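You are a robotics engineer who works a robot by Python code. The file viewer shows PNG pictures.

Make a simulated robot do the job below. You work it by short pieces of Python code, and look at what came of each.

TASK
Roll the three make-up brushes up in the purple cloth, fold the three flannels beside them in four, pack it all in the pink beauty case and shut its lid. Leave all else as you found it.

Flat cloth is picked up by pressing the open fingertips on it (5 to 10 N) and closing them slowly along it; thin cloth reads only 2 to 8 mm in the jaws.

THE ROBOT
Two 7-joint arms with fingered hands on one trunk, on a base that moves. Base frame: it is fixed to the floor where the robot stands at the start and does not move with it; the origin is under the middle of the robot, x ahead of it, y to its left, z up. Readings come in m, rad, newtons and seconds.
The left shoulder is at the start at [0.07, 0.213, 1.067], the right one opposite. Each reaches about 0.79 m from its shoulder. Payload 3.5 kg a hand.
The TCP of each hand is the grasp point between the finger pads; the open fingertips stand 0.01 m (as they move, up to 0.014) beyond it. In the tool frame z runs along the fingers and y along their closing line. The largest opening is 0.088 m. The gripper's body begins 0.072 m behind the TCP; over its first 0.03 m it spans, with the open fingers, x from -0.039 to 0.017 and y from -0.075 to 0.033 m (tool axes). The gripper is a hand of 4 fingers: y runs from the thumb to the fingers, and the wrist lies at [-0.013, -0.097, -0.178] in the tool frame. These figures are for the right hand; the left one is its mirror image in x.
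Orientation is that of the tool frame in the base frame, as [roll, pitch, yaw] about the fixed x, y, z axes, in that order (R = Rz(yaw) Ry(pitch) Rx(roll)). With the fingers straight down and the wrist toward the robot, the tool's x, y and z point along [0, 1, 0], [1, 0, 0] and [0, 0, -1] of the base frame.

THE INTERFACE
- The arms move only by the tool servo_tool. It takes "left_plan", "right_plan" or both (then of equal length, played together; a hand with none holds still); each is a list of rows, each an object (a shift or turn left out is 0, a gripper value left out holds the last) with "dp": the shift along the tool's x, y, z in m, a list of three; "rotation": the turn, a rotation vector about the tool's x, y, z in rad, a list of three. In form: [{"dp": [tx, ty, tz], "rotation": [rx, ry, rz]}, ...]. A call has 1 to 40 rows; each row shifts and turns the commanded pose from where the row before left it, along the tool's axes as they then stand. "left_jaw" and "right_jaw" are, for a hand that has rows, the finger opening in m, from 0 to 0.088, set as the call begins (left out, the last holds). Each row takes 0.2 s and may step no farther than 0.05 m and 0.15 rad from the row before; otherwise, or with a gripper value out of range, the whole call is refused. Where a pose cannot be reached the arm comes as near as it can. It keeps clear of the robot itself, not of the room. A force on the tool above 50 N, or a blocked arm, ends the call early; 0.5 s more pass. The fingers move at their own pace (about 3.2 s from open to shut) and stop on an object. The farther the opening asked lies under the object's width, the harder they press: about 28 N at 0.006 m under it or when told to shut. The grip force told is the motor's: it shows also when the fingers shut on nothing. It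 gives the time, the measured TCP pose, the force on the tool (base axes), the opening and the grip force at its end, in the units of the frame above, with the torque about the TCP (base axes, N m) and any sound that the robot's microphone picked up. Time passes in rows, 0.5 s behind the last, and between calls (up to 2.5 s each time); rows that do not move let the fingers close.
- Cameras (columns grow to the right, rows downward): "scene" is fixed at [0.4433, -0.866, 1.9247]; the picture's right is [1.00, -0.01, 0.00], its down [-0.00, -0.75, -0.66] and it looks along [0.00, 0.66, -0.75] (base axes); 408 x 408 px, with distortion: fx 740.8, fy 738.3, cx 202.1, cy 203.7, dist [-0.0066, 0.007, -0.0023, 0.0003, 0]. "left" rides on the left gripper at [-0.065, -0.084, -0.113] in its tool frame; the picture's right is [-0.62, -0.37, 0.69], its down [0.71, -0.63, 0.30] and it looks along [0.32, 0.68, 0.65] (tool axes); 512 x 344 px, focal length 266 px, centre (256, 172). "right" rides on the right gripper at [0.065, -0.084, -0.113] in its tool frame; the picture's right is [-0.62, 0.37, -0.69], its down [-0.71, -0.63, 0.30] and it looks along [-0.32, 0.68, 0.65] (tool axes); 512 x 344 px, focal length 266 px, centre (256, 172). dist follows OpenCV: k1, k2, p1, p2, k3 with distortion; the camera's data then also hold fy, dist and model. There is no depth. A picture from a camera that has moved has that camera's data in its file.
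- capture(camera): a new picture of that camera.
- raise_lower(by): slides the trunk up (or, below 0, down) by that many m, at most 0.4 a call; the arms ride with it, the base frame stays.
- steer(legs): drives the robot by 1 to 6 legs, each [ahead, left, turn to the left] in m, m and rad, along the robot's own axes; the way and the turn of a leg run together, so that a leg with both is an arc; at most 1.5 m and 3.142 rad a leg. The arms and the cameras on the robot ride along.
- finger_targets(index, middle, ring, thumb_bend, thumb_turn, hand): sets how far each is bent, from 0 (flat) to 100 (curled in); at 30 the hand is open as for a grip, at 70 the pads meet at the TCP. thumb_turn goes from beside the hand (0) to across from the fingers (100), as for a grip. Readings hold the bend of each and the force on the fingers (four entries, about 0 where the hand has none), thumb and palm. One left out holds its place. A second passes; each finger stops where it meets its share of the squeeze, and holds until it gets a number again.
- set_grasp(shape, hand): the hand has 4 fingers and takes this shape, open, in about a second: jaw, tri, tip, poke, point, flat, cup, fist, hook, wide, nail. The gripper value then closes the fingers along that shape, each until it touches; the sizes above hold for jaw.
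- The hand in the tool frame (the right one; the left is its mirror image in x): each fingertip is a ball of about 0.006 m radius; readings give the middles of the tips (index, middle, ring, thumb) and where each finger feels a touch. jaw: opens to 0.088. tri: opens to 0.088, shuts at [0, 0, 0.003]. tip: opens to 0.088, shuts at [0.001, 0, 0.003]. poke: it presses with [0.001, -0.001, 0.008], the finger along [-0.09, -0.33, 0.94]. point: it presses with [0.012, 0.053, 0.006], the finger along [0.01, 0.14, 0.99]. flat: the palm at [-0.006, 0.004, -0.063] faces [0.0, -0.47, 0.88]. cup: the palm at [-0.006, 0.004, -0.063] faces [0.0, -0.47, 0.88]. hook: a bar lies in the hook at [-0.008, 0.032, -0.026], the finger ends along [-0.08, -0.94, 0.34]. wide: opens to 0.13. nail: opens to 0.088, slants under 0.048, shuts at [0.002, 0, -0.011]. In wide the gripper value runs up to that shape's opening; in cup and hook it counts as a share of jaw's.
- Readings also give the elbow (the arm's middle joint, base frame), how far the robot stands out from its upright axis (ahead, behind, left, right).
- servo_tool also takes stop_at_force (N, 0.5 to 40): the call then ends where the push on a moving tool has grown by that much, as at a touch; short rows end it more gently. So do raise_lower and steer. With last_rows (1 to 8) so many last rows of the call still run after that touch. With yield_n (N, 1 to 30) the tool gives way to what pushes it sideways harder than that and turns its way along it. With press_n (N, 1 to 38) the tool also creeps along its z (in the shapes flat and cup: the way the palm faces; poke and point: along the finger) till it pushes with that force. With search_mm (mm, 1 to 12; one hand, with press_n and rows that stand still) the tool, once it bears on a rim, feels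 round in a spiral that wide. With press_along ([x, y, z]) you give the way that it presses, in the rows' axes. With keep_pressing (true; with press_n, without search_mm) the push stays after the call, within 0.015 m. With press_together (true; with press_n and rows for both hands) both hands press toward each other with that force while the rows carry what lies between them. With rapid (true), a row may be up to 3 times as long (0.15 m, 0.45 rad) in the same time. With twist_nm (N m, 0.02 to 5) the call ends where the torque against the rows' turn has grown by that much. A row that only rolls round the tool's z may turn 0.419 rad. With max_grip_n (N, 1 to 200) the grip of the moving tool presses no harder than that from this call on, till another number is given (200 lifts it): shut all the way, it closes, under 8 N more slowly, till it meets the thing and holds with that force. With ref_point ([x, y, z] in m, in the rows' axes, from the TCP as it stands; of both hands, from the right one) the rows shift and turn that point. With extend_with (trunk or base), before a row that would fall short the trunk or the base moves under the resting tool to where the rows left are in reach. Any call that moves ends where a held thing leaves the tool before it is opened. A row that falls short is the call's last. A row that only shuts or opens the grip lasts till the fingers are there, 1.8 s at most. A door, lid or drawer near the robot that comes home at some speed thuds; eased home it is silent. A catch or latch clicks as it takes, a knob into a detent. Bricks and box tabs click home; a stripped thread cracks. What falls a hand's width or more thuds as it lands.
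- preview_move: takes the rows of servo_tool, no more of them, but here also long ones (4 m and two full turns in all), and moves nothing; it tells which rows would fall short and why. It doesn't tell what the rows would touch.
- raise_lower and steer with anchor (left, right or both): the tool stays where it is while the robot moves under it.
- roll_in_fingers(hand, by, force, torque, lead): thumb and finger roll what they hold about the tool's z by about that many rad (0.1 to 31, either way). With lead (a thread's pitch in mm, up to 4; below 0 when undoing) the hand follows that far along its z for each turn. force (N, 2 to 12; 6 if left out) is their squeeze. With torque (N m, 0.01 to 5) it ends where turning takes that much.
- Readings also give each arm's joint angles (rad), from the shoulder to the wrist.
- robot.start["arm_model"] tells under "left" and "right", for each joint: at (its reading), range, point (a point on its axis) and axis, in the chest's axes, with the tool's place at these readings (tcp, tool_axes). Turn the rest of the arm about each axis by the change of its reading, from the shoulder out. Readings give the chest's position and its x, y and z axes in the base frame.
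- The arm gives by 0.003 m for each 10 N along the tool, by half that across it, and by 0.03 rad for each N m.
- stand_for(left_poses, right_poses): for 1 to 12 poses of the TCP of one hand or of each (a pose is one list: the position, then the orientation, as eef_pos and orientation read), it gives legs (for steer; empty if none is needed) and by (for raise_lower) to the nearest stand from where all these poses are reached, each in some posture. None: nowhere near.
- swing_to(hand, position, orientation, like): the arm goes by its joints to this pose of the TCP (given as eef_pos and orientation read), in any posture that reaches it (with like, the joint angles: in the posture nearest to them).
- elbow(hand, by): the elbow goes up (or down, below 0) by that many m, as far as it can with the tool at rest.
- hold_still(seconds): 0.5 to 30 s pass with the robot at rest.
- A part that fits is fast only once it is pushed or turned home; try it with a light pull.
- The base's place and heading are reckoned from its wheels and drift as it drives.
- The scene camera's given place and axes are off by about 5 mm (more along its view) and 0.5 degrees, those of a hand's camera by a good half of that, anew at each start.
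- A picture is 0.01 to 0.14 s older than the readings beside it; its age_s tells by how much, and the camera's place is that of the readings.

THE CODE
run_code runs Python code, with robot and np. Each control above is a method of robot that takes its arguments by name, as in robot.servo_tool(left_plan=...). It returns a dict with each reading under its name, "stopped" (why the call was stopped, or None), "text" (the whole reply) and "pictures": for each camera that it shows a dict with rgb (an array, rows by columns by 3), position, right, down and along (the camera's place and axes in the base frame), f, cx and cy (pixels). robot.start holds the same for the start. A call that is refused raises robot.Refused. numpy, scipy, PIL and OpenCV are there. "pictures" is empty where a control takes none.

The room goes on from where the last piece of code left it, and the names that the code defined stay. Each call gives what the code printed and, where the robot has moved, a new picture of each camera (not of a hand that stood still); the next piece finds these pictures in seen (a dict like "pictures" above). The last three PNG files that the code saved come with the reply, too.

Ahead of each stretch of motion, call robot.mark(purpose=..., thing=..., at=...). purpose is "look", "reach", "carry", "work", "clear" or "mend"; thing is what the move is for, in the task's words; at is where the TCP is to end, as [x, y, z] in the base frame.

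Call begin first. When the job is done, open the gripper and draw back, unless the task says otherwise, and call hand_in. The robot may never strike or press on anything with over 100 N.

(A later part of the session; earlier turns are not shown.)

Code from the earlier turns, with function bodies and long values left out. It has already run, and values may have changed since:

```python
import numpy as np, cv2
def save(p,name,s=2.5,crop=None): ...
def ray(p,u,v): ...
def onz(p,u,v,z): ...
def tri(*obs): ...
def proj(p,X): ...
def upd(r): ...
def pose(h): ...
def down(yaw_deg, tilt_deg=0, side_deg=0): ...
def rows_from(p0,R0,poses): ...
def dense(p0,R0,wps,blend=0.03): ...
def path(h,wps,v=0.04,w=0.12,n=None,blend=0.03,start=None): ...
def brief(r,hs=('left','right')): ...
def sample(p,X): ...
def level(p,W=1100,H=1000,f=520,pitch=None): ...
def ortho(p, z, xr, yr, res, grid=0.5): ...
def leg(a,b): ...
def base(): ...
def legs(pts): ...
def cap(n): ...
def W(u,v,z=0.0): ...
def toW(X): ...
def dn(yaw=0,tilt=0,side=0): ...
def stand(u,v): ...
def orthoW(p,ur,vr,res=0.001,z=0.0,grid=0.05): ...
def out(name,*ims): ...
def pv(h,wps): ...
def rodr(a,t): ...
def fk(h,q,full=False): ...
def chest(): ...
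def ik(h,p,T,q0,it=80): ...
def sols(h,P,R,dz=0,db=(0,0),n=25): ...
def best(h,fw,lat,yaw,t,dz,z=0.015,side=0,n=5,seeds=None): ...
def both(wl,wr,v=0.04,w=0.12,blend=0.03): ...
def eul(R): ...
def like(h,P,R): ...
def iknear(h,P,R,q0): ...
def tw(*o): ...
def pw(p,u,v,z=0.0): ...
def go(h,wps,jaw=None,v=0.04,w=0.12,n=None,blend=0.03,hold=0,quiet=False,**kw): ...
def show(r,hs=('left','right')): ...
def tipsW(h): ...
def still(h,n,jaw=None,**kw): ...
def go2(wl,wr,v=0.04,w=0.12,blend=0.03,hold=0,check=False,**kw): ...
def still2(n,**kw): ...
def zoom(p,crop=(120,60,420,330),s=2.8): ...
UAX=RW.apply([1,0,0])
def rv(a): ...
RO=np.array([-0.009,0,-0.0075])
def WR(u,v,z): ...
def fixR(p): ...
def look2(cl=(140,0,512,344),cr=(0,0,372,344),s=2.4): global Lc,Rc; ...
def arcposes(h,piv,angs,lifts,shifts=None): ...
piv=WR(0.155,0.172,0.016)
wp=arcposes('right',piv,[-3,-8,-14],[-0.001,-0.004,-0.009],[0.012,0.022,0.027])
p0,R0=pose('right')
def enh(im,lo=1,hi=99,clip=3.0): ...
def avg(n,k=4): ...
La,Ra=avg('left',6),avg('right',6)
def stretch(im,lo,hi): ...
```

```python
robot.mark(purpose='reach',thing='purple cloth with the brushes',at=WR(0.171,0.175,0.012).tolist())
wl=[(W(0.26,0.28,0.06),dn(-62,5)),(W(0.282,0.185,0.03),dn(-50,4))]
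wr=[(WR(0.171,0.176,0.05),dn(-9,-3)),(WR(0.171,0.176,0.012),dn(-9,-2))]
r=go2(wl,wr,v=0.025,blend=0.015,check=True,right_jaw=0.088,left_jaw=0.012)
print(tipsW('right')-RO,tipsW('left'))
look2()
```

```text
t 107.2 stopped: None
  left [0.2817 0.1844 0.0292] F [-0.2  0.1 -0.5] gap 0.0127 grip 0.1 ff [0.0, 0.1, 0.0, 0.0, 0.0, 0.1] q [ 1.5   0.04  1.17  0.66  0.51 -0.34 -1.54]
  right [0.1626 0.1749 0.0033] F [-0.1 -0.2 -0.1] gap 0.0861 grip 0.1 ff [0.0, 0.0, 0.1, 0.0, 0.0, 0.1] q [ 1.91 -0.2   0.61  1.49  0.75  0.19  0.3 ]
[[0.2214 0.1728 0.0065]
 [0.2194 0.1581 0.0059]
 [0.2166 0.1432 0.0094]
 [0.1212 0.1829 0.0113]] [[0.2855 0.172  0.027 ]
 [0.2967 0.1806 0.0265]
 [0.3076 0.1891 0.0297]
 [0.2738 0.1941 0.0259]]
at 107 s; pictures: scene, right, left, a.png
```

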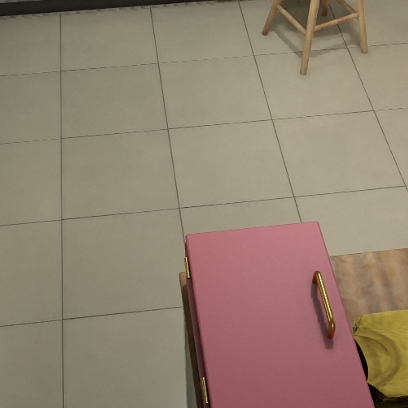

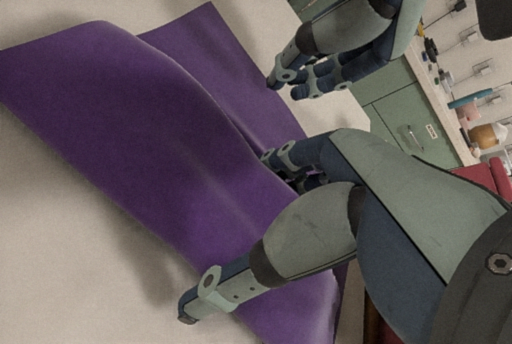

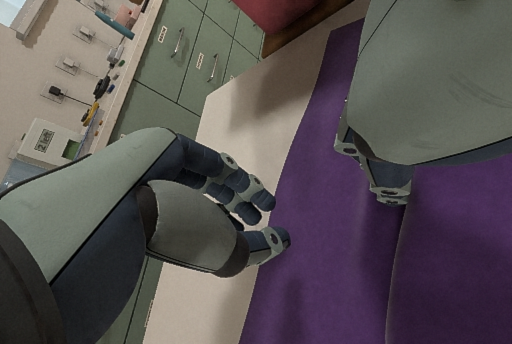

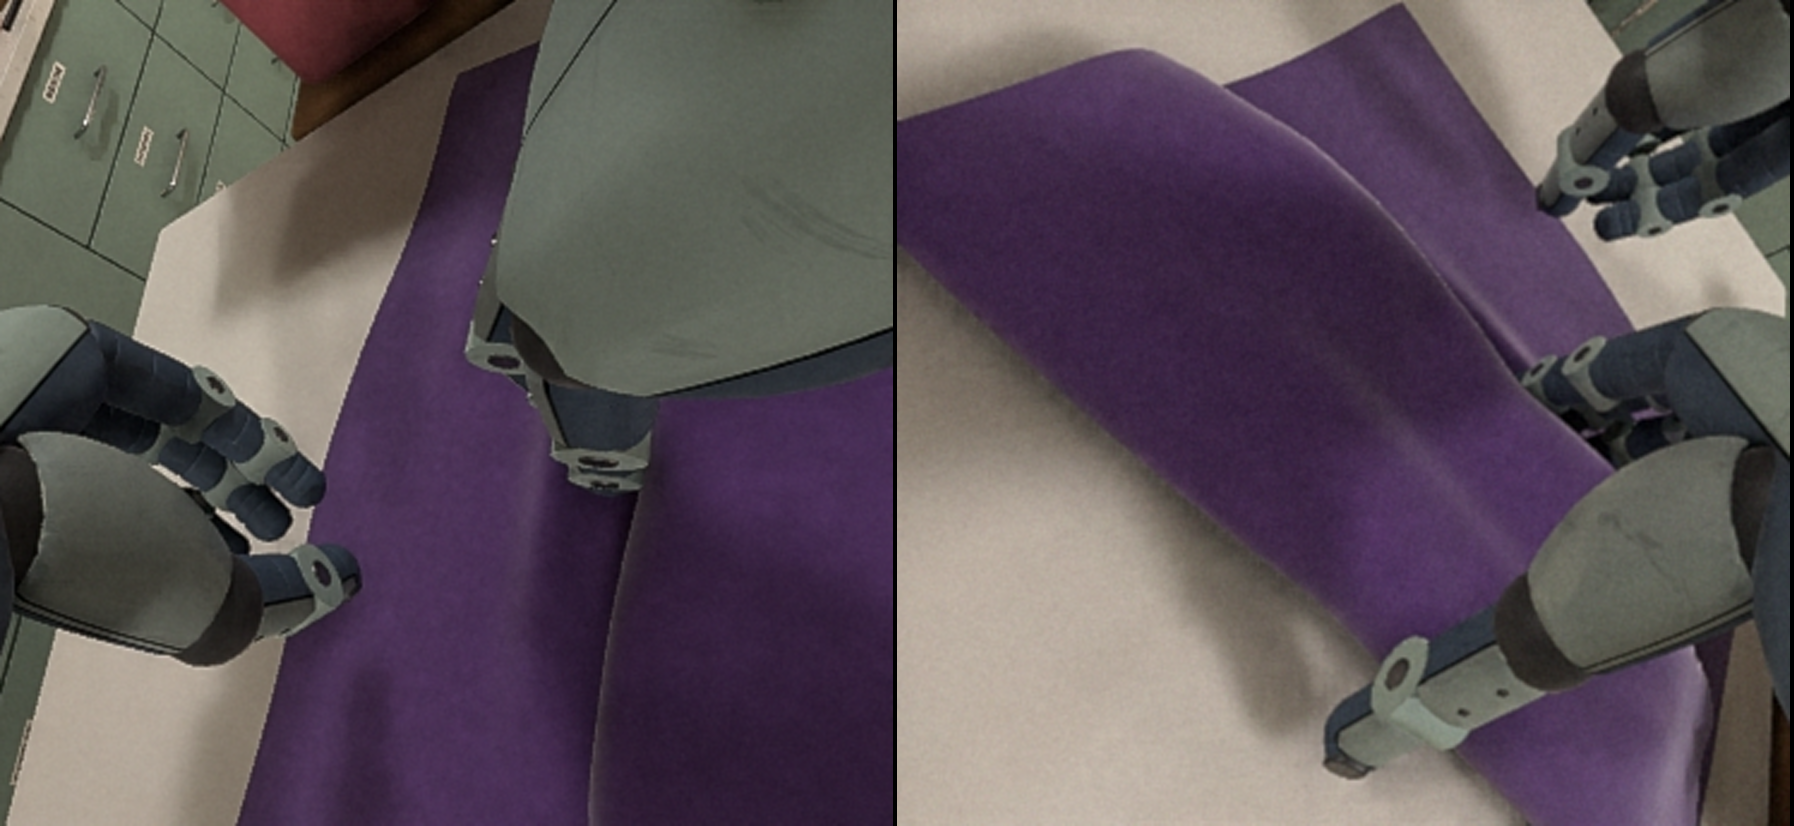

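```python
robot.mark(purpose='work',thing='purple cloth with the brushes',at=WR(0.185,0.173,0.012).tolist())
p0,R0=pose('right')
r=go('right',[(WR(0.186,0.1735,0.0125),dn(-9,-3))],jaw=0.0,n=7,max_grip_n=3,hold=2)
print(tipsW('right')-RO)
look2()
```

```text
t 109.5 stopped: None
  right [0.1767 0.1737 0.0056] F [-0.3 -0.2 -0.2] gap 0.0524 grip 0.0 ff [0.0, 0.0, 0.0, 0.0, 0.0, 0.1] q [ 1.9  -0.2   0.6   1.43  0.73  0.14  0.26]
[[0.2044 0.1762 0.0092]
 [0.2025 0.1622 0.0096]
 [0.202  0.1476 0.0126]
 [0.1382 0.1805 0.013 ]]
at 110 s; pictures: scene, right, a.png
```

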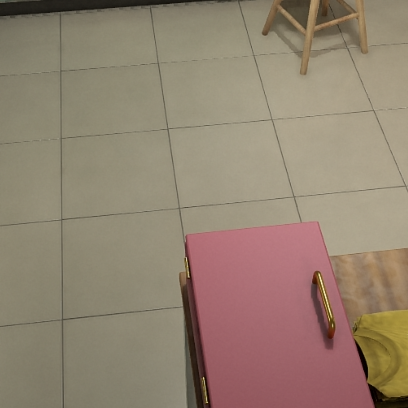

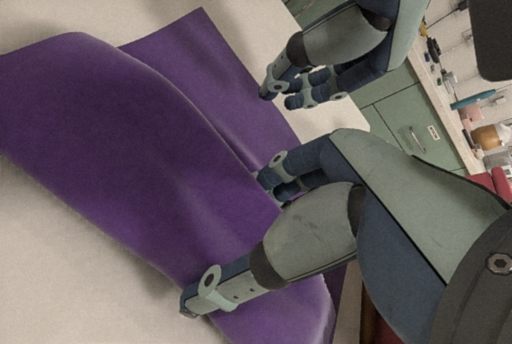

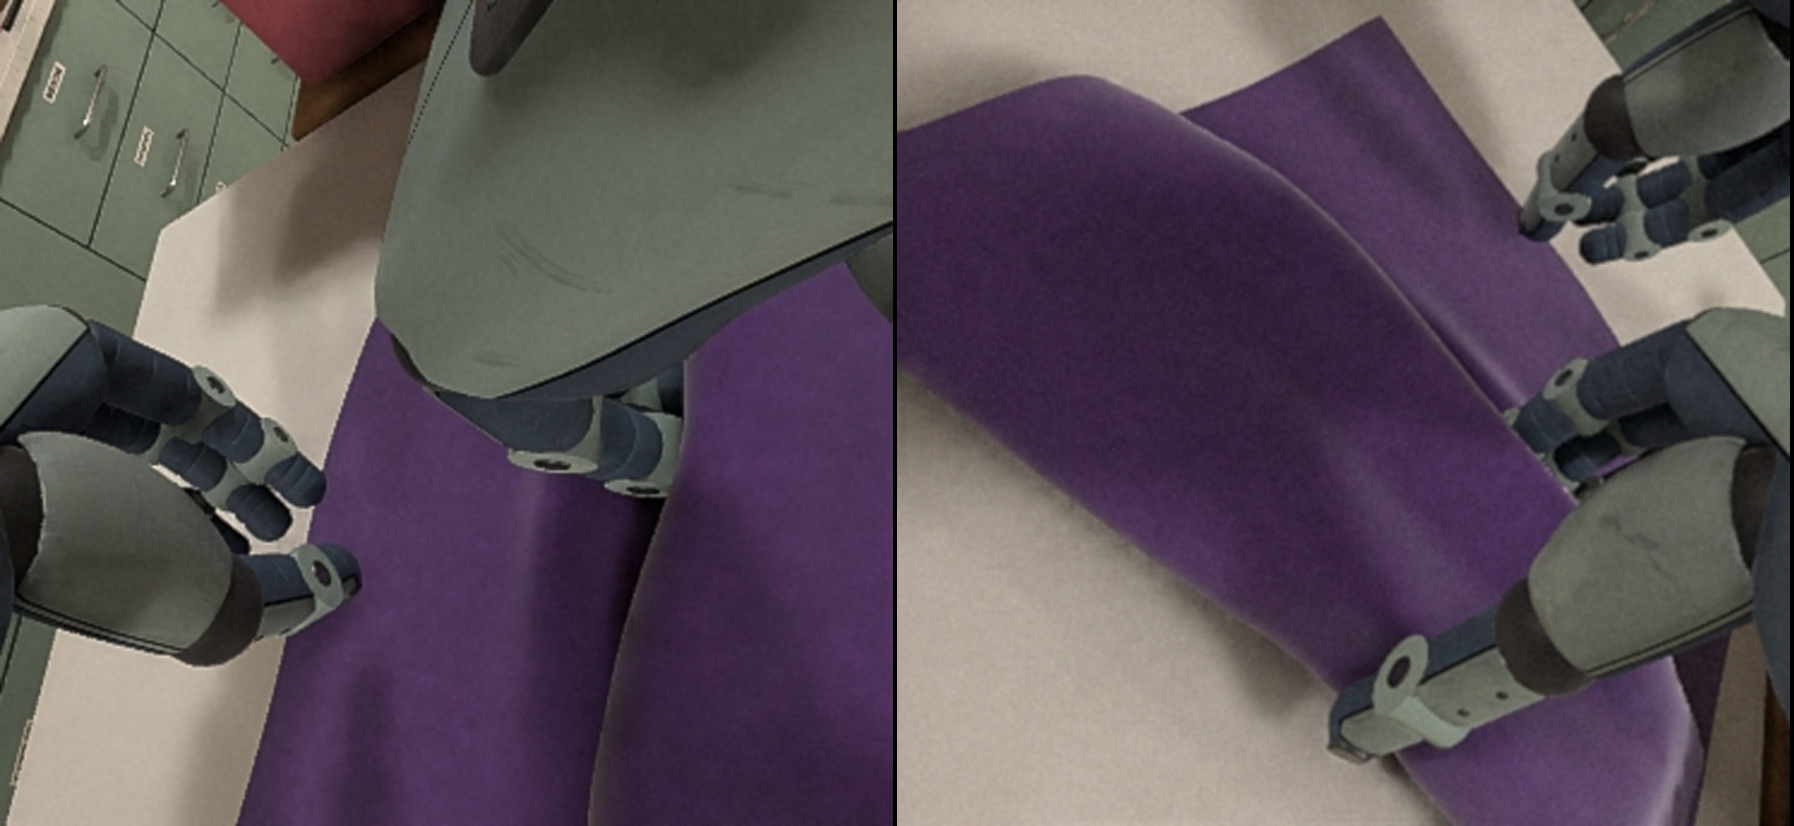

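```python
r=upd(robot.hold_still(seconds=0.5));show(r,['right']);print(tipsW('right')-RO, r['right_bend'])
look2()
```

```text
t 112.4 stopped: None
  right [0.1774 0.1732 0.0069] F [0.2 0.2 3.7] gap 0.04 grip 3.3 ff [0.5, 0.1, 0.0, 0.1, 1.3, 0.1] q [ 1.9  -0.2   0.6   1.42  0.73  0.13  0.26]
[[0.1889 0.1776 0.0117]
 [0.1868 0.1642 0.0112]
 [0.1823 0.1511 0.0147]
 [0.1337 0.1818 0.0174]] [70.0, 71.0, 72.0, 23.0, 97.0]
at 112 s; pictures: scene, right, a.png
```

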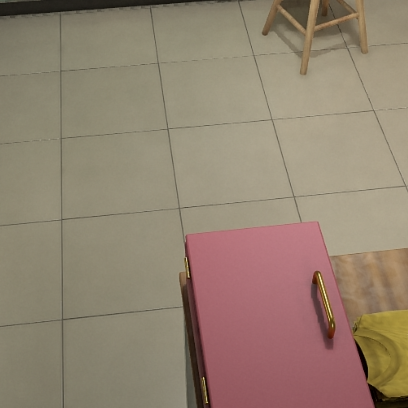

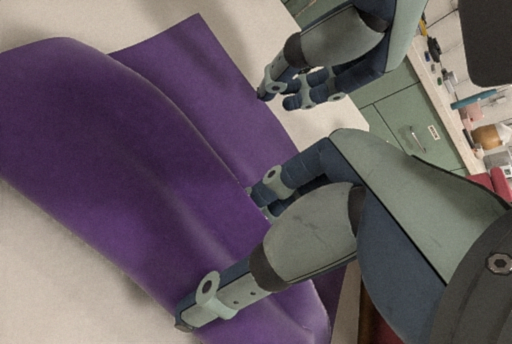

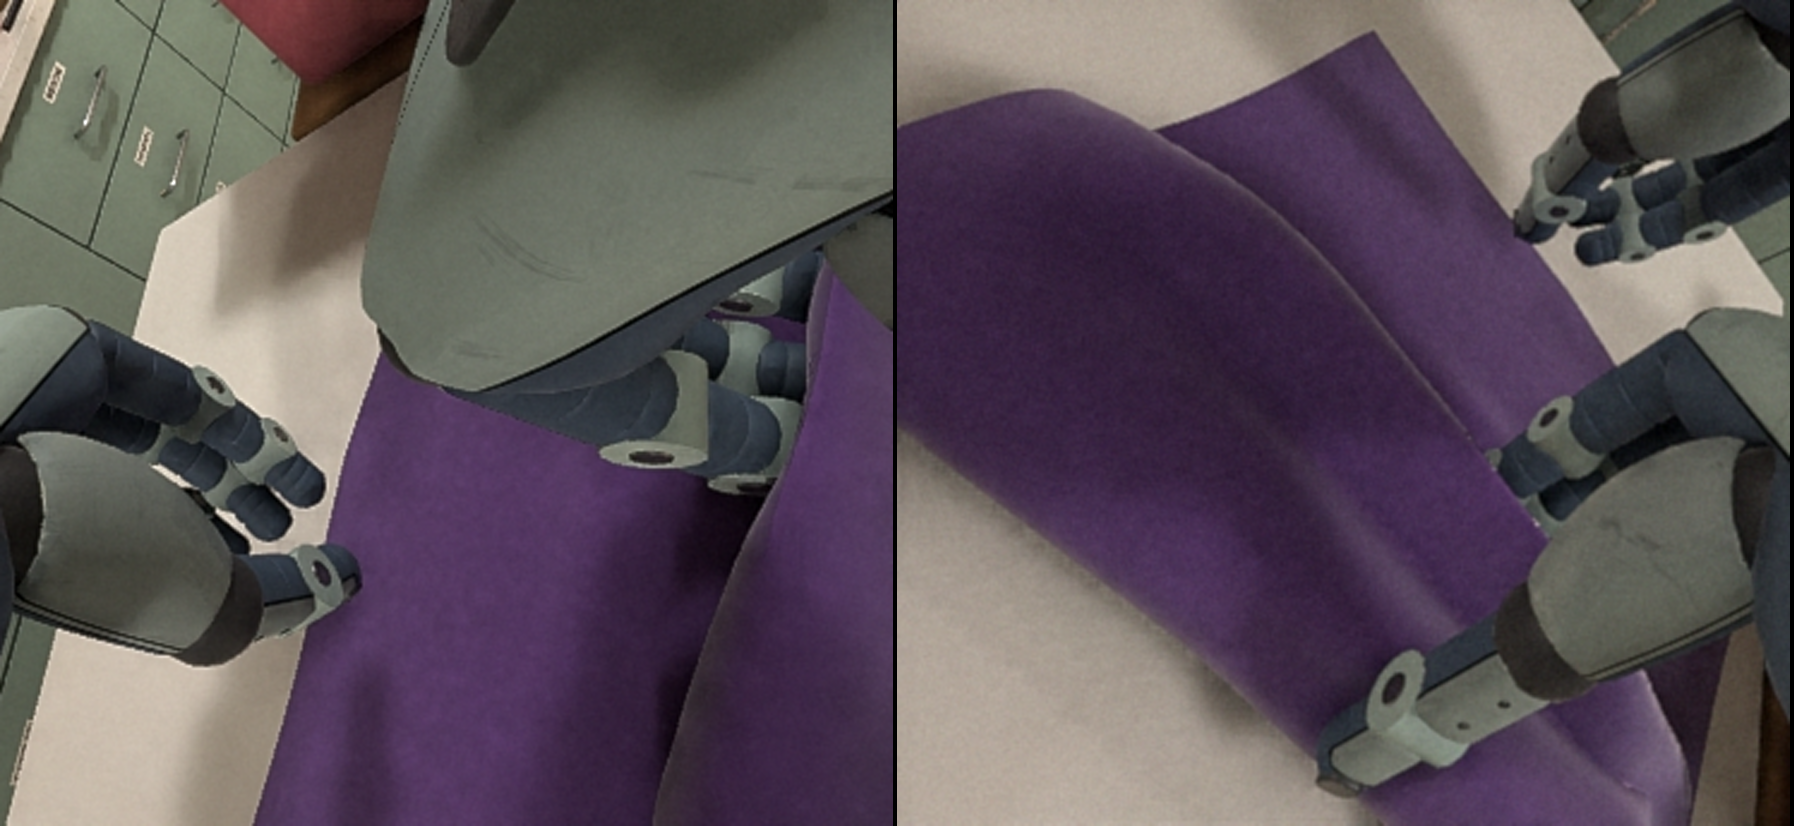

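```python
robot.mark(purpose='work',thing='purple cloth',at=W(0.274,0.18,0.01).tolist())
r=go('left',[(W(0.274,0.181,0.013),dn(-50,2))],v=0.012)
r=still('left',3,press_n=7,keep_pressing=True)
r=upd(robot.finger_targets(thumb_bend=12,hand='right'));show(r);print(tipsW('right')-RO)
p0,R0=pose('right');q=toW(p0)-RO;print(q)
robot.mark(purpose='work',thing='purple cloth with the brushes',at=(p0-UAX*0.03).tolist())
r=go('right',[(WR(q[0]-0.03,q[1]+0.002,0.0115),dn(-8,-3))],v=0.006,stop_at_force=5);show(r,['left'])
print(tipsW('right')-RO)
look2()
```

```text
t 113.7 stopped: None
  left [0.2743 0.1811 0.0126] F [-0.3  0.1 -0.6] gap 0.0127 grip 0.1 ff [0.0, 0.0, 0.0, 0.0, 0.0, 0.1] q [ 1.48  0.01  1.14  0.62  0.51 -0.34 -1.53]
t 114.7 stopped: None
  left [0.2749 0.1808 0.0084] F [-0.9  1.   6.9] gap 0.0132 grip 0.0 ff [0.1, 0.1, 0.0, 0.1, 2.7, 0.0] q [ 1.46 -0.01  1.12  0.58  0.5  -0.36 -1.53]
t 115.8 stopped: None
  left [0.275  0.1807 0.0088] F [-0.8  0.8  6.9] gap 0.0113 grip 0.0 ff [0.1, 0.1, 0.0, 0.0, 2.5, 0.0] q [ 1.47 -0.01  1.12  0.59  0.5  -0.36 -1.53]
  right [0.1768 0.1738 0.0047] F [ 0.   0.  -0.1] gap 0.0462 grip 0.1 ff [0.0, 0.0, 0.0, 0.0, 0.1, 0.0] q [ 1.89 -0.19  0.6   1.42  0.72  0.14  0.26]
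[[0.1883 0.1782 0.0095]
 [0.1866 0.1646 0.0088]
 [0.1808 0.1511 0.0118]
 [0.1274 0.1829 0.0167]]
[0.1858 0.1738 0.0122]
t 117.3 stopped: stopped in row 6 (right hand): the held thing left the tool; the commanded pose is now the measured one
  right [0.1532 0.1755 0.0049] F [ 0.1 -0.1 -0.3] gap 0.0491 grip 0.0 ff [0.0, 0.1, 0.0, 0.0, 0.0, 0.0] q [ 1.92 -0.19  0.62  1.53  0.74  0.19  0.3 ]
t 117.3 stopped: stopped in row 6 (right hand): the held thing left the tool; the commanded pose is now the measured one
  left [0.2748 0.1807 0.0085] F [-0.5  0.8  6.2] gap 0.0127 grip 0.1 ff [0.1, 0.0, 0.0, 0.0, 2.3, 0.1] q [ 1.47 -0.01  1.13  0.59  0.5  -0.36 -1.53]
[[0.1665 0.1795 0.009 ]
 [0.1632 0.1662 0.009 ]
 [0.1575 0.1527 0.0122]
 [0.1017 0.1824 0.0186]]
at 117 s; pictures: scene, right, left, a.png
```

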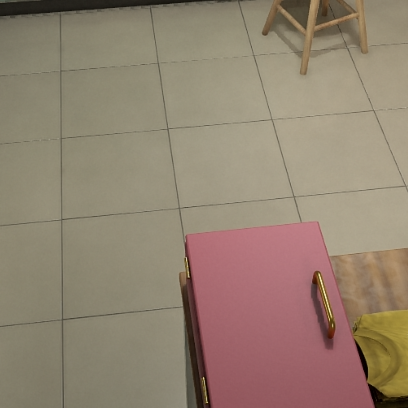

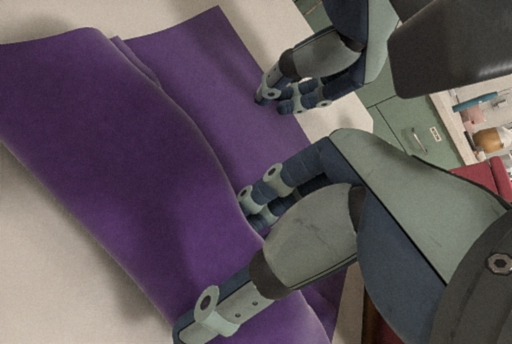

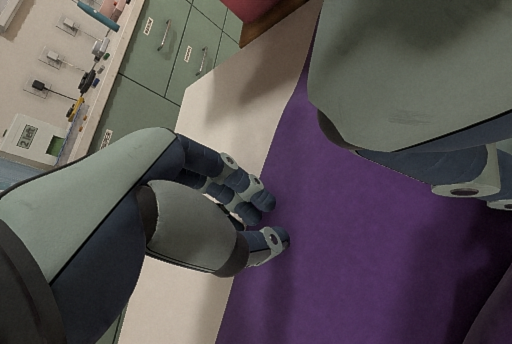

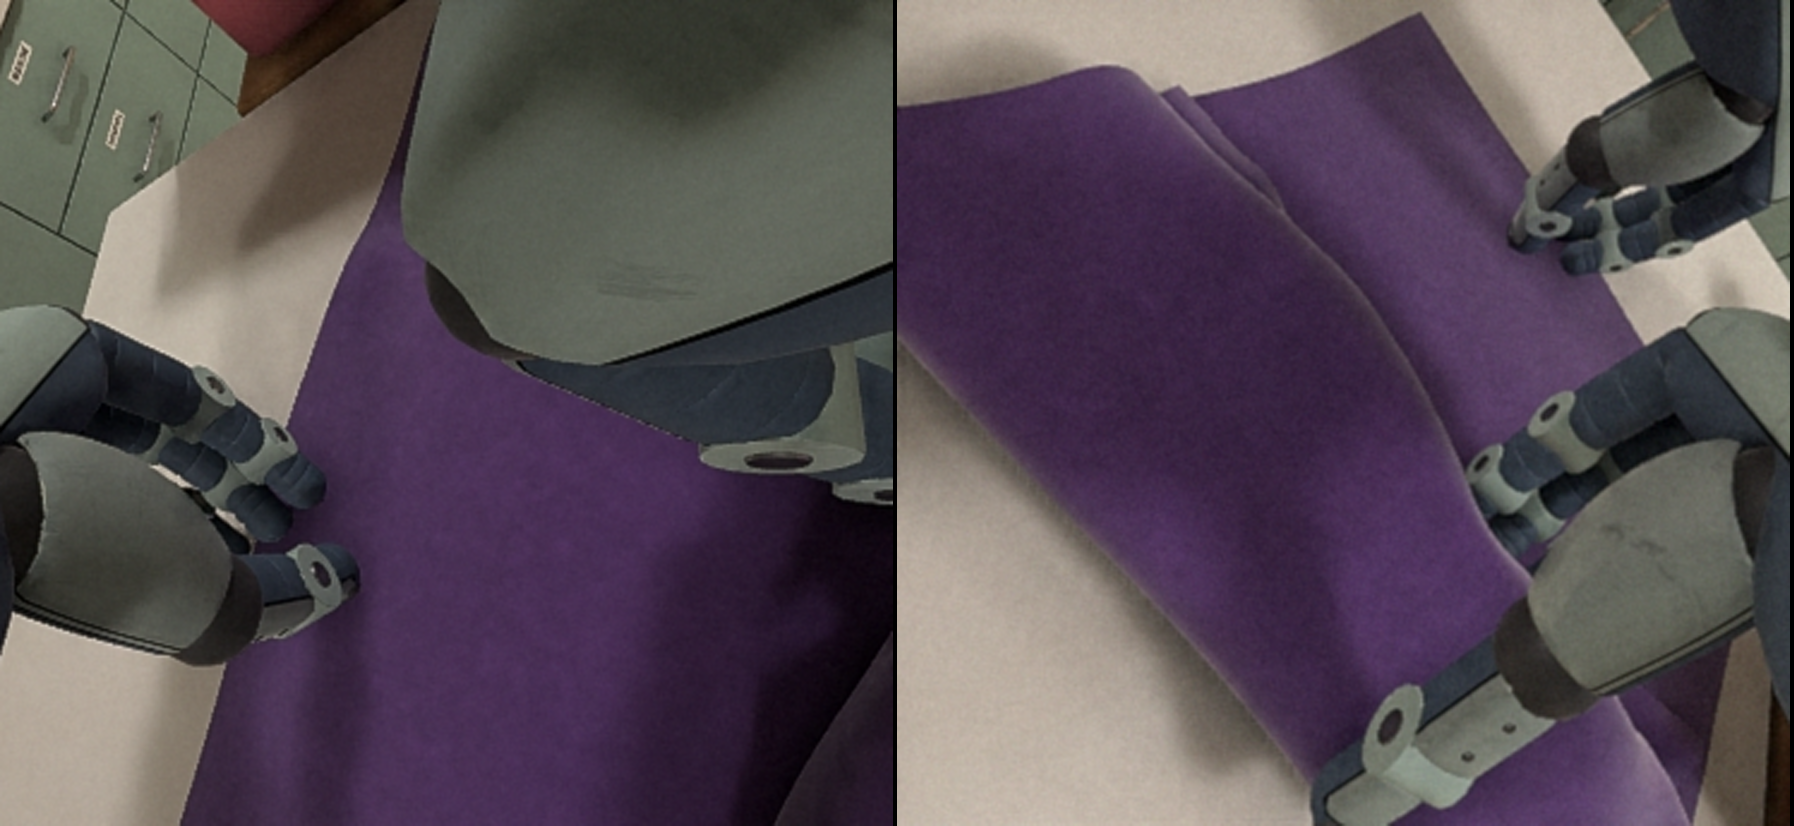

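```python
p0,R0=pose('right');q=toW(p0)-RO
robot.mark(purpose='work',thing='purple cloth with the brushes',at=(p0-UAX*0.025).tolist())
r=go('right',[(WR(q[0]-0.026,q[1]+0.002,0.0115),dn(-6,-3))],v=0.006,stop_at_force=4);show(r,['left'])
print(tipsW('right')-RO)
look2();out('b.png',orthoW(Rc,(0.02,0.33),(0.0,0.36),0.0004,0.012))
```

```text
t 119.2 stopped: None
  right [0.1278 0.1767 0.0042] F [ 1.  -0.1  0.3] gap 0.0505 grip 0.2 ff [0.2, 0.1, 0.1, 0.0, 0.0, 0.0] q [ 1.95 -0.18  0.64  1.64  0.74  0.25  0.34]
t 119.2 stopped: None
  left [0.2751 0.1805 0.0085] F [-0.3  0.5  6.4] gap 0.013 grip 0.0 ff [0.1, 0.1, 0.0, 0.1, 2.3, 0.0] q [ 1.47 -0.01  1.13  0.59  0.5  -0.36 -1.53]
[[0.1408 0.1814 0.0075]
 [0.138  0.1675 0.0083]
 [0.1329 0.1538 0.0114]
 [0.0767 0.1823 0.0183]]
at 119 s; pictures: scene, right, a.png, b.png
```

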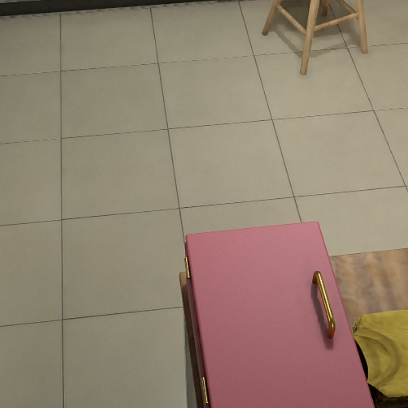

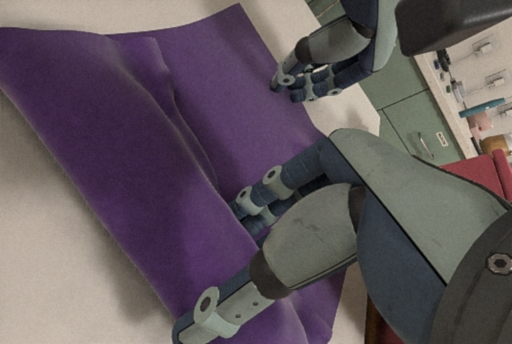

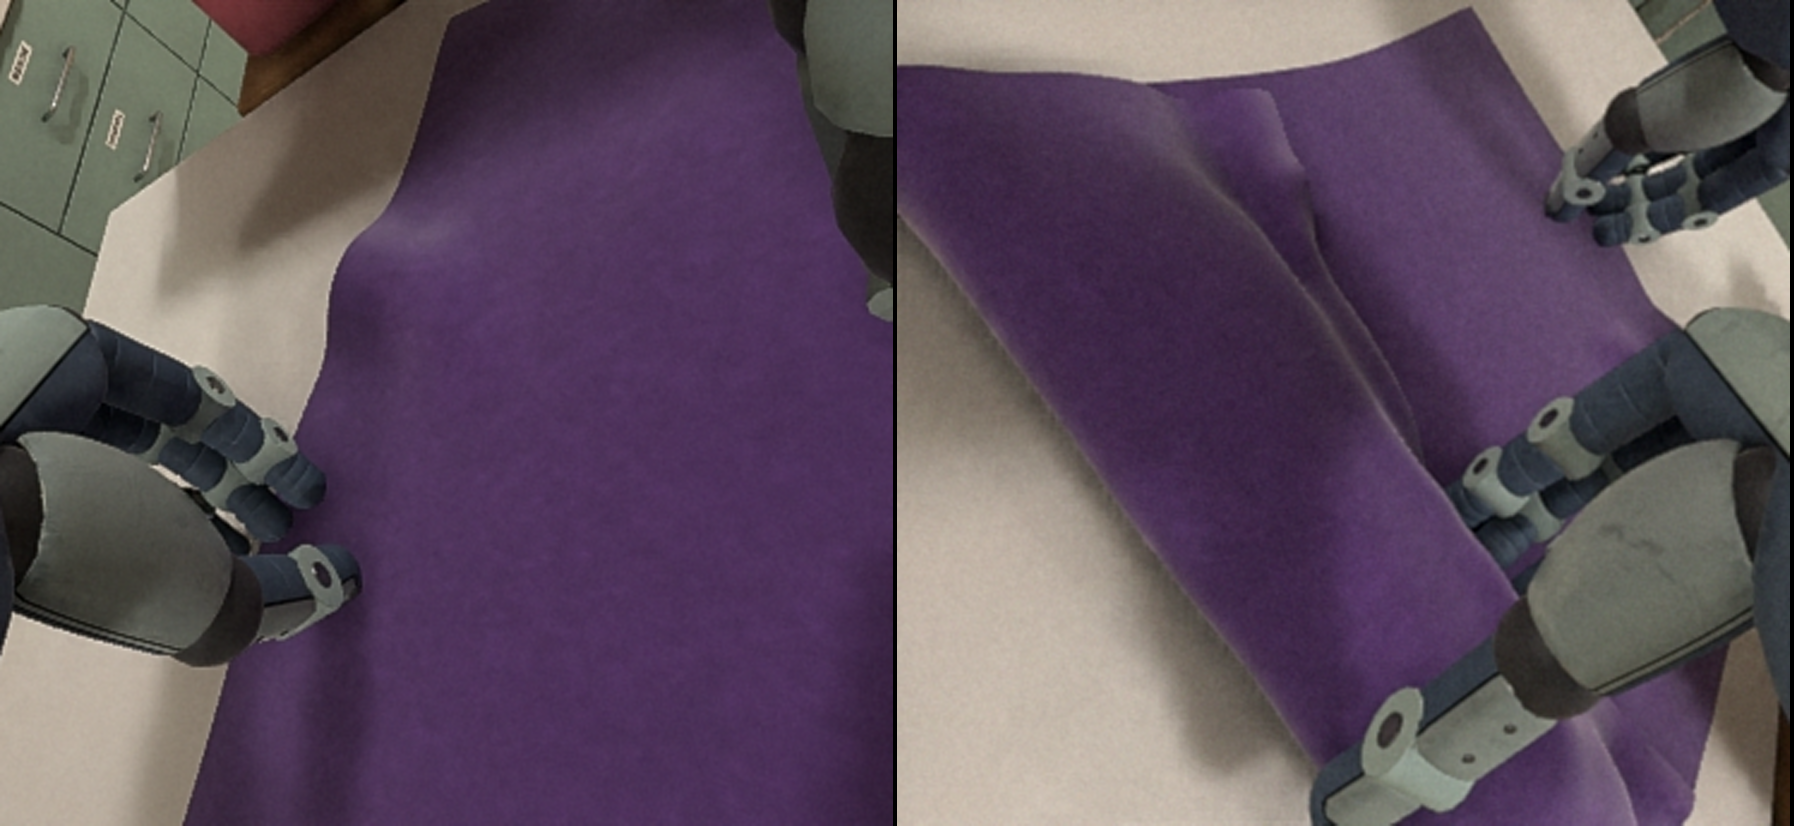

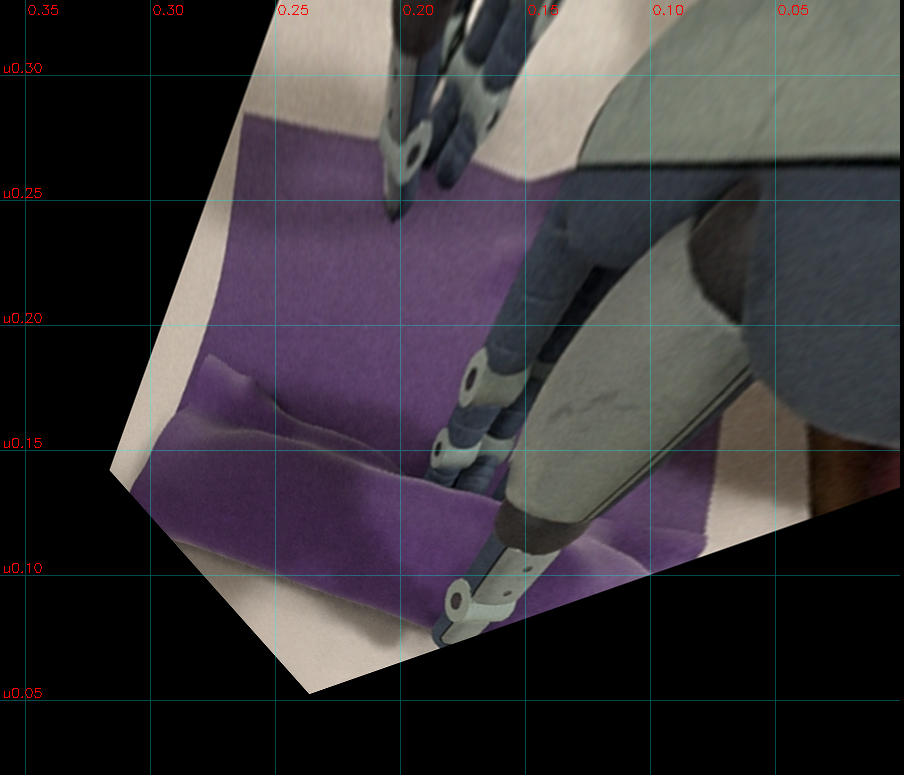

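```python
print('far right corner',pw(Lc,326,7,0.002),'far left',pw(Rc,240,3,0.002))
p0,R0=pose('right');q=toW(p0)-RO
robot.mark(purpose='clear',thing='purple cloth with the brushes',at=WR(q[0]+0.02,q[1],0.055).tolist())
r=go2([(W(0.275,0.19,0.03),dn(-48,2)),(W(0.272,0.215,0.05),dn(-42,2))],[(WR(q[0]+0.008,q[1],0.024),dn(-6,-3)),(WR(q[0]+0.02,q[1]-0.005,0.06),dn(-4,-2))],v=0.02,blend=0.008,check=True)
robot.mark(purpose='reach',thing='purple cloth',at=W(0.27,0.235,0.011).tolist())
r=go2([(W(0.266,0.238,0.045),dn(-32,2))],[(WR(0.20,0.10,0.06),dn(0,0)),(WR(0.228,0.075,0.045),dn(5,0))],v=0.03,check=True,left_jaw=0.027,right_jaw=0.027)
look2();out('b.png',orthoW(Lc,(0.02,0.36),(0.0,0.36),0.0004,0.002),orthoW(Rc,(0.02,0.36),(0.0,0.36),0.0004,0.002))
print(tipsW('left'),tipsW('right')-RO)
```

```text
far right corner [0.2493 0.0275 0.002 ] far left [0.3047 0.2626 0.002 ]
t 120.7 stopped: None
  left [0.2716 0.2157 0.046 ] F [-0.2  0.  -0.6] gap 0.0122 grip 0.0 ff [0.1, 0.1, 0.0, 0.1, 0.0, 0.0] q [ 1.58  0.19  1.2   0.93  0.58 -0.15 -1.4 ]
  right [0.1475 0.172  0.0525] F [-0.1  0.1 -0.3] gap 0.0494 grip 0.1 ff [0.1, 0.0, 0.0, 0.1, 0.1, 0.0] q [ 2.07 -0.13  0.66  1.67  0.73  0.18  0.27]
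t 122.4 stopped: None
  left [0.2651 0.2378 0.0455] F [-0.4  0.1 -0.9] gap 0.0259 grip 0.0 ff [0.1, 0.1, 0.1, 0.1, 0.0, 0.0] q [ 1.59  0.29  1.23  1.1   0.61  0.05 -1.25]
  right [0.2194 0.0745 0.0373] F [-0.1 -0.1 -0.1] gap 0.0273 grip 0.1 ff [0.0, 0.0, 0.0, 0.1, 0.1, 0.1] q [ 2.01  0.1   0.43  1.54  0.35  0.17 -0.2 ]
[[0.279  0.223  0.0425]
 [0.2864 0.2345 0.0426]
 [0.2948 0.2464 0.0461]
 [0.2482 0.2486 0.042 ]] [[0.2461 0.081  0.0414]
 [0.2481 0.0677 0.0418]
 [0.2512 0.0538 0.0448]
 [0.2082 0.0724 0.0419]]
at 122 s; pictures: scene, right, left, a.png, b.png
```

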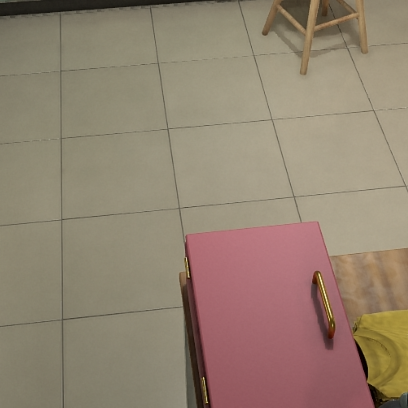

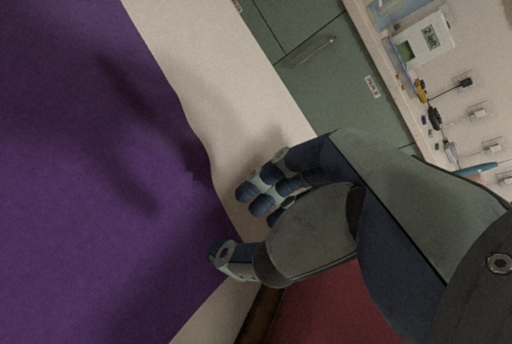

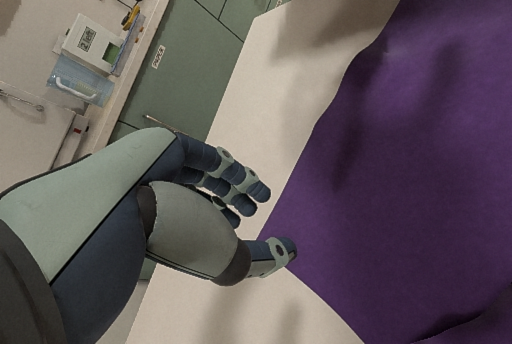

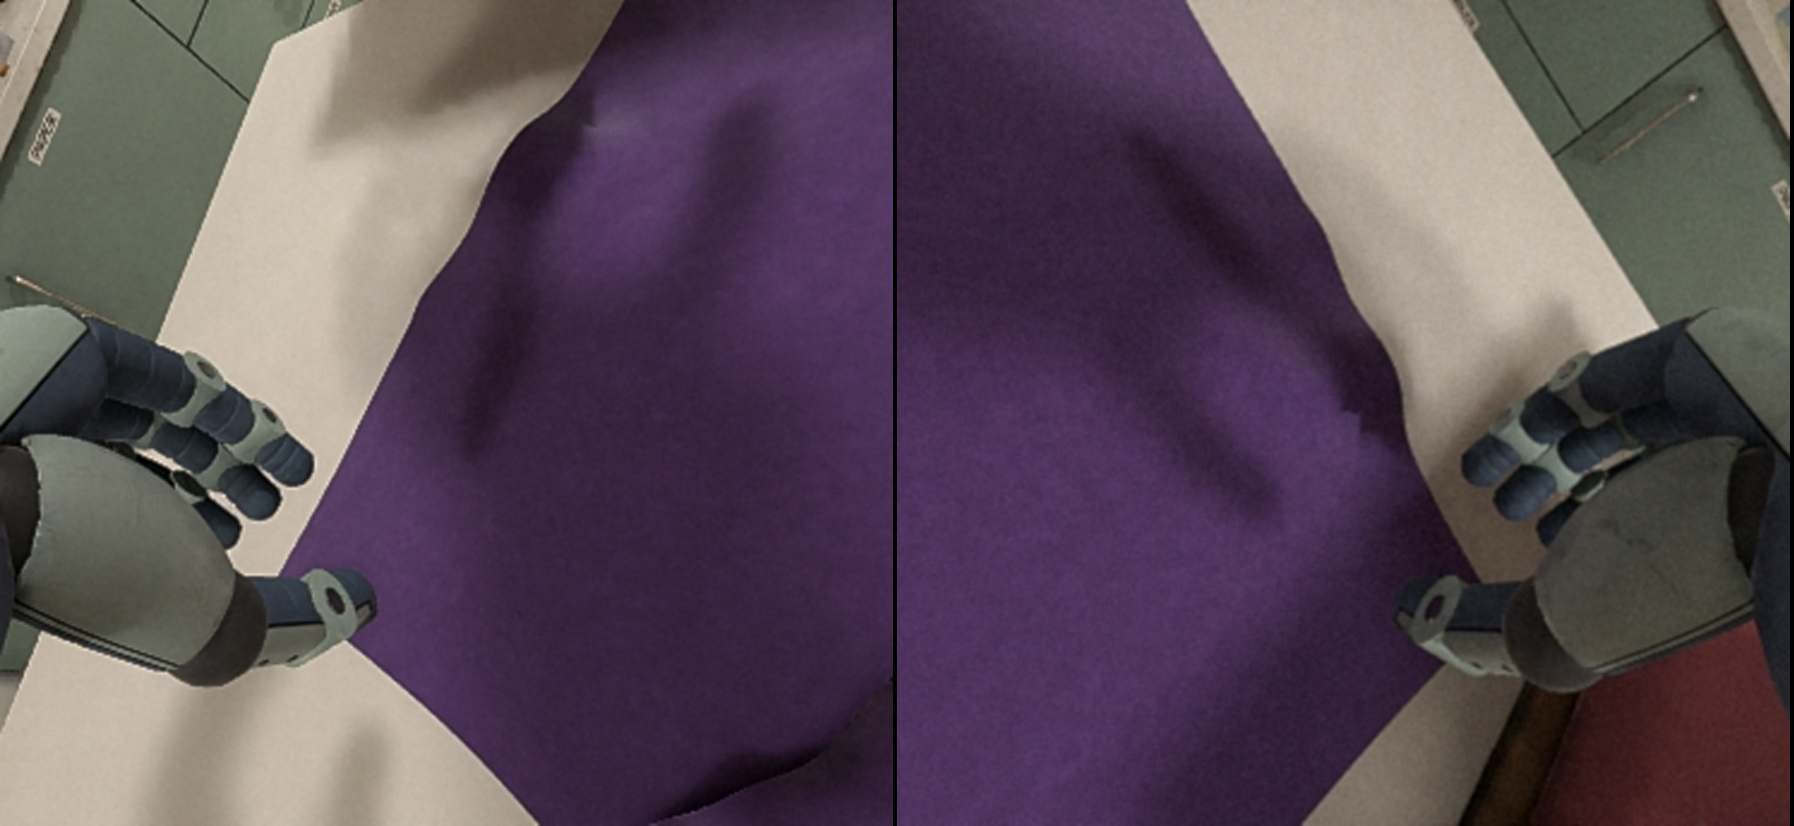

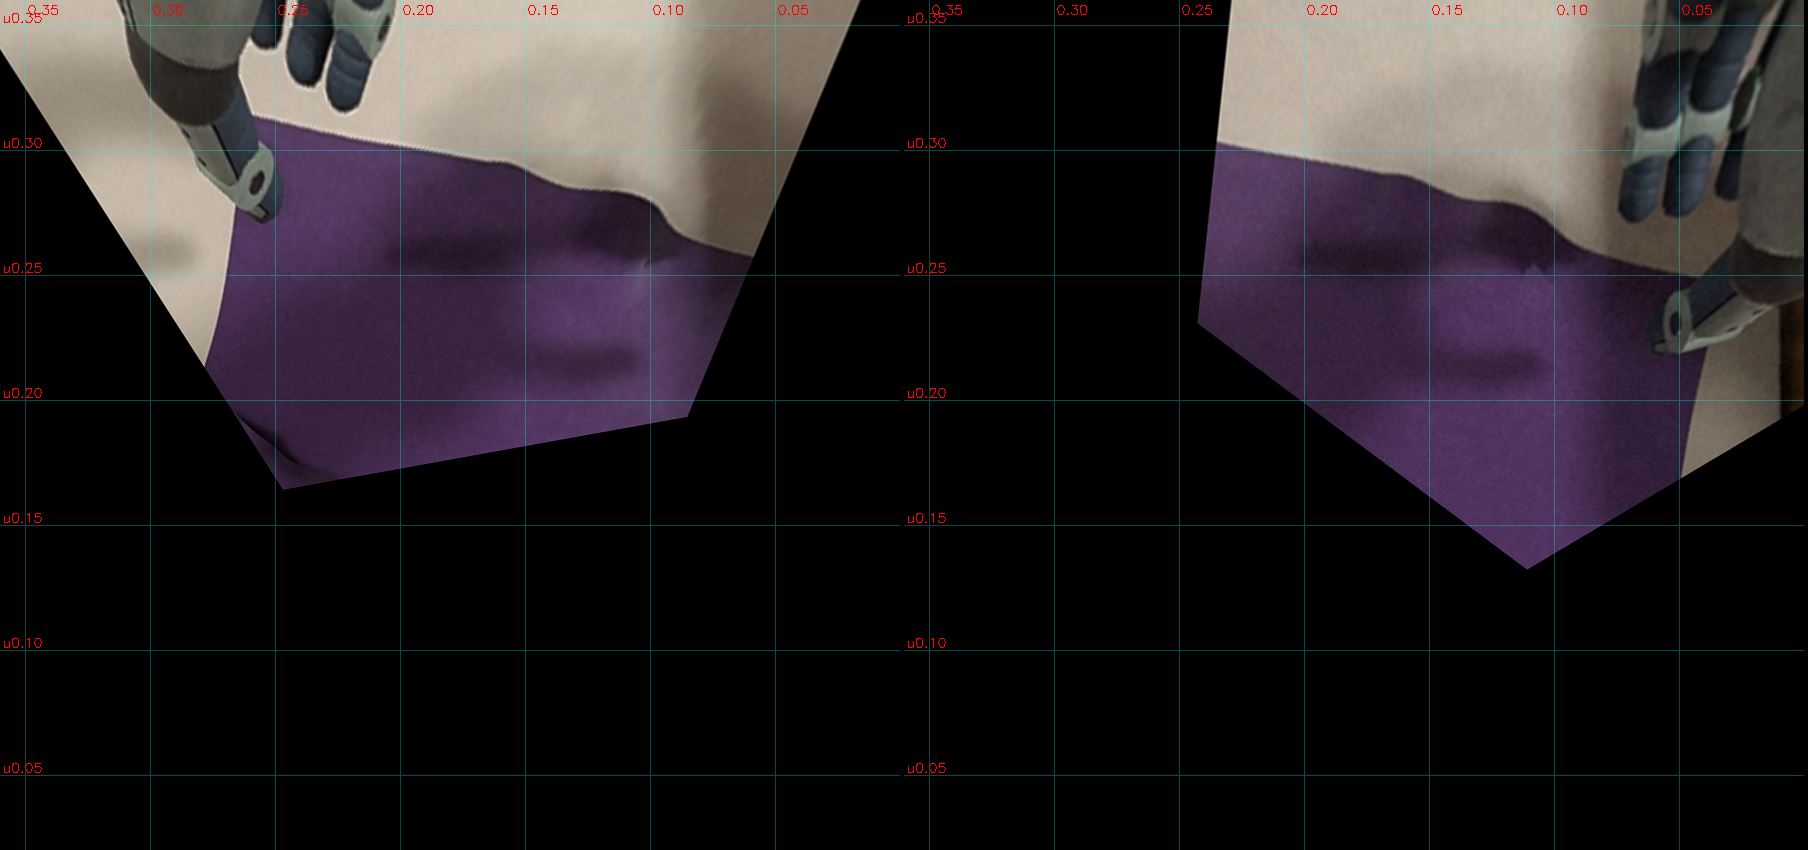

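```python
r=go2([(W(0.282,0.230,0.012),dn(-32,1))],[(WR(0.231,0.073,0.012),dn(5,0))],v=0.015,check=True)
r=still2(3,press_n=6)
robot.mark(purpose='work',thing='purple cloth',at=W(0.282,0.23,0.01).tolist())
r=still2(5,press_n=6,left_jaw=0.0,right_jaw=0.0,max_grip_n=15)
look2()
```

```text
t 124.4 stopped: None
  left [0.2828 0.2293 0.0114] F [-0.4 -0.1 -0.6] gap 0.0259 grip 0.0 ff [0.0, 0.1, 0.0, 0.1, 0.0, 0.0] q [ 1.51  0.14  1.18  0.84  0.58 -0.05 -1.29]
  right [0.2229 0.074  0.0039] F [ 0.   0.  -0.5] gap 0.0267 grip 0.1 ff [0.0, 0.0, 0.0, 0.0, 0.1, 0.1] q [ 1.92  0.08  0.41  1.47  0.32  0.21 -0.2 ]
t 125.5 stopped: None
  left [0.2826 0.2293 0.0088] F [-0.6  0.2  7. ] gap 0.027 grip 0.0 ff [0.1, 0.0, 0.1, 0.1, 0.3, 0.0] q [ 1.5   0.13  1.17  0.82  0.57 -0.06 -1.3 ]
  right [ 0.2226  0.0751 -0.0005] F [-0.6 -0.   5.2] gap 0.027 grip 0.0 ff [0.1, 0.1, 0.0, 0.0, 0.0, 0.0] q [ 1.9   0.08  0.41  1.45  0.32  0.21 -0.2 ]
t 128.6 stopped: None
  left [0.2829 0.2293 0.009 ] F [-2.  -0.5  6.7] gap 0.0 grip 15.5 ff [0.0, 0.0, 0.1, 0.0, 0.7, 0.0] q [ 1.5   0.13  1.17  0.82  0.56 -0.06 -1.3 ]
  right [ 0.2234  0.0756 -0.0015] F [1.  1.1 4.8] gap 0.0 grip 14.7 ff [0.0, 0.0, 0.1, 0.0, 0.1, 0.0] q [ 1.89  0.08  0.41  1.44  0.32  0.21 -0.2 ]
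at 129 s; pictures: scene, right, left, a.png
```

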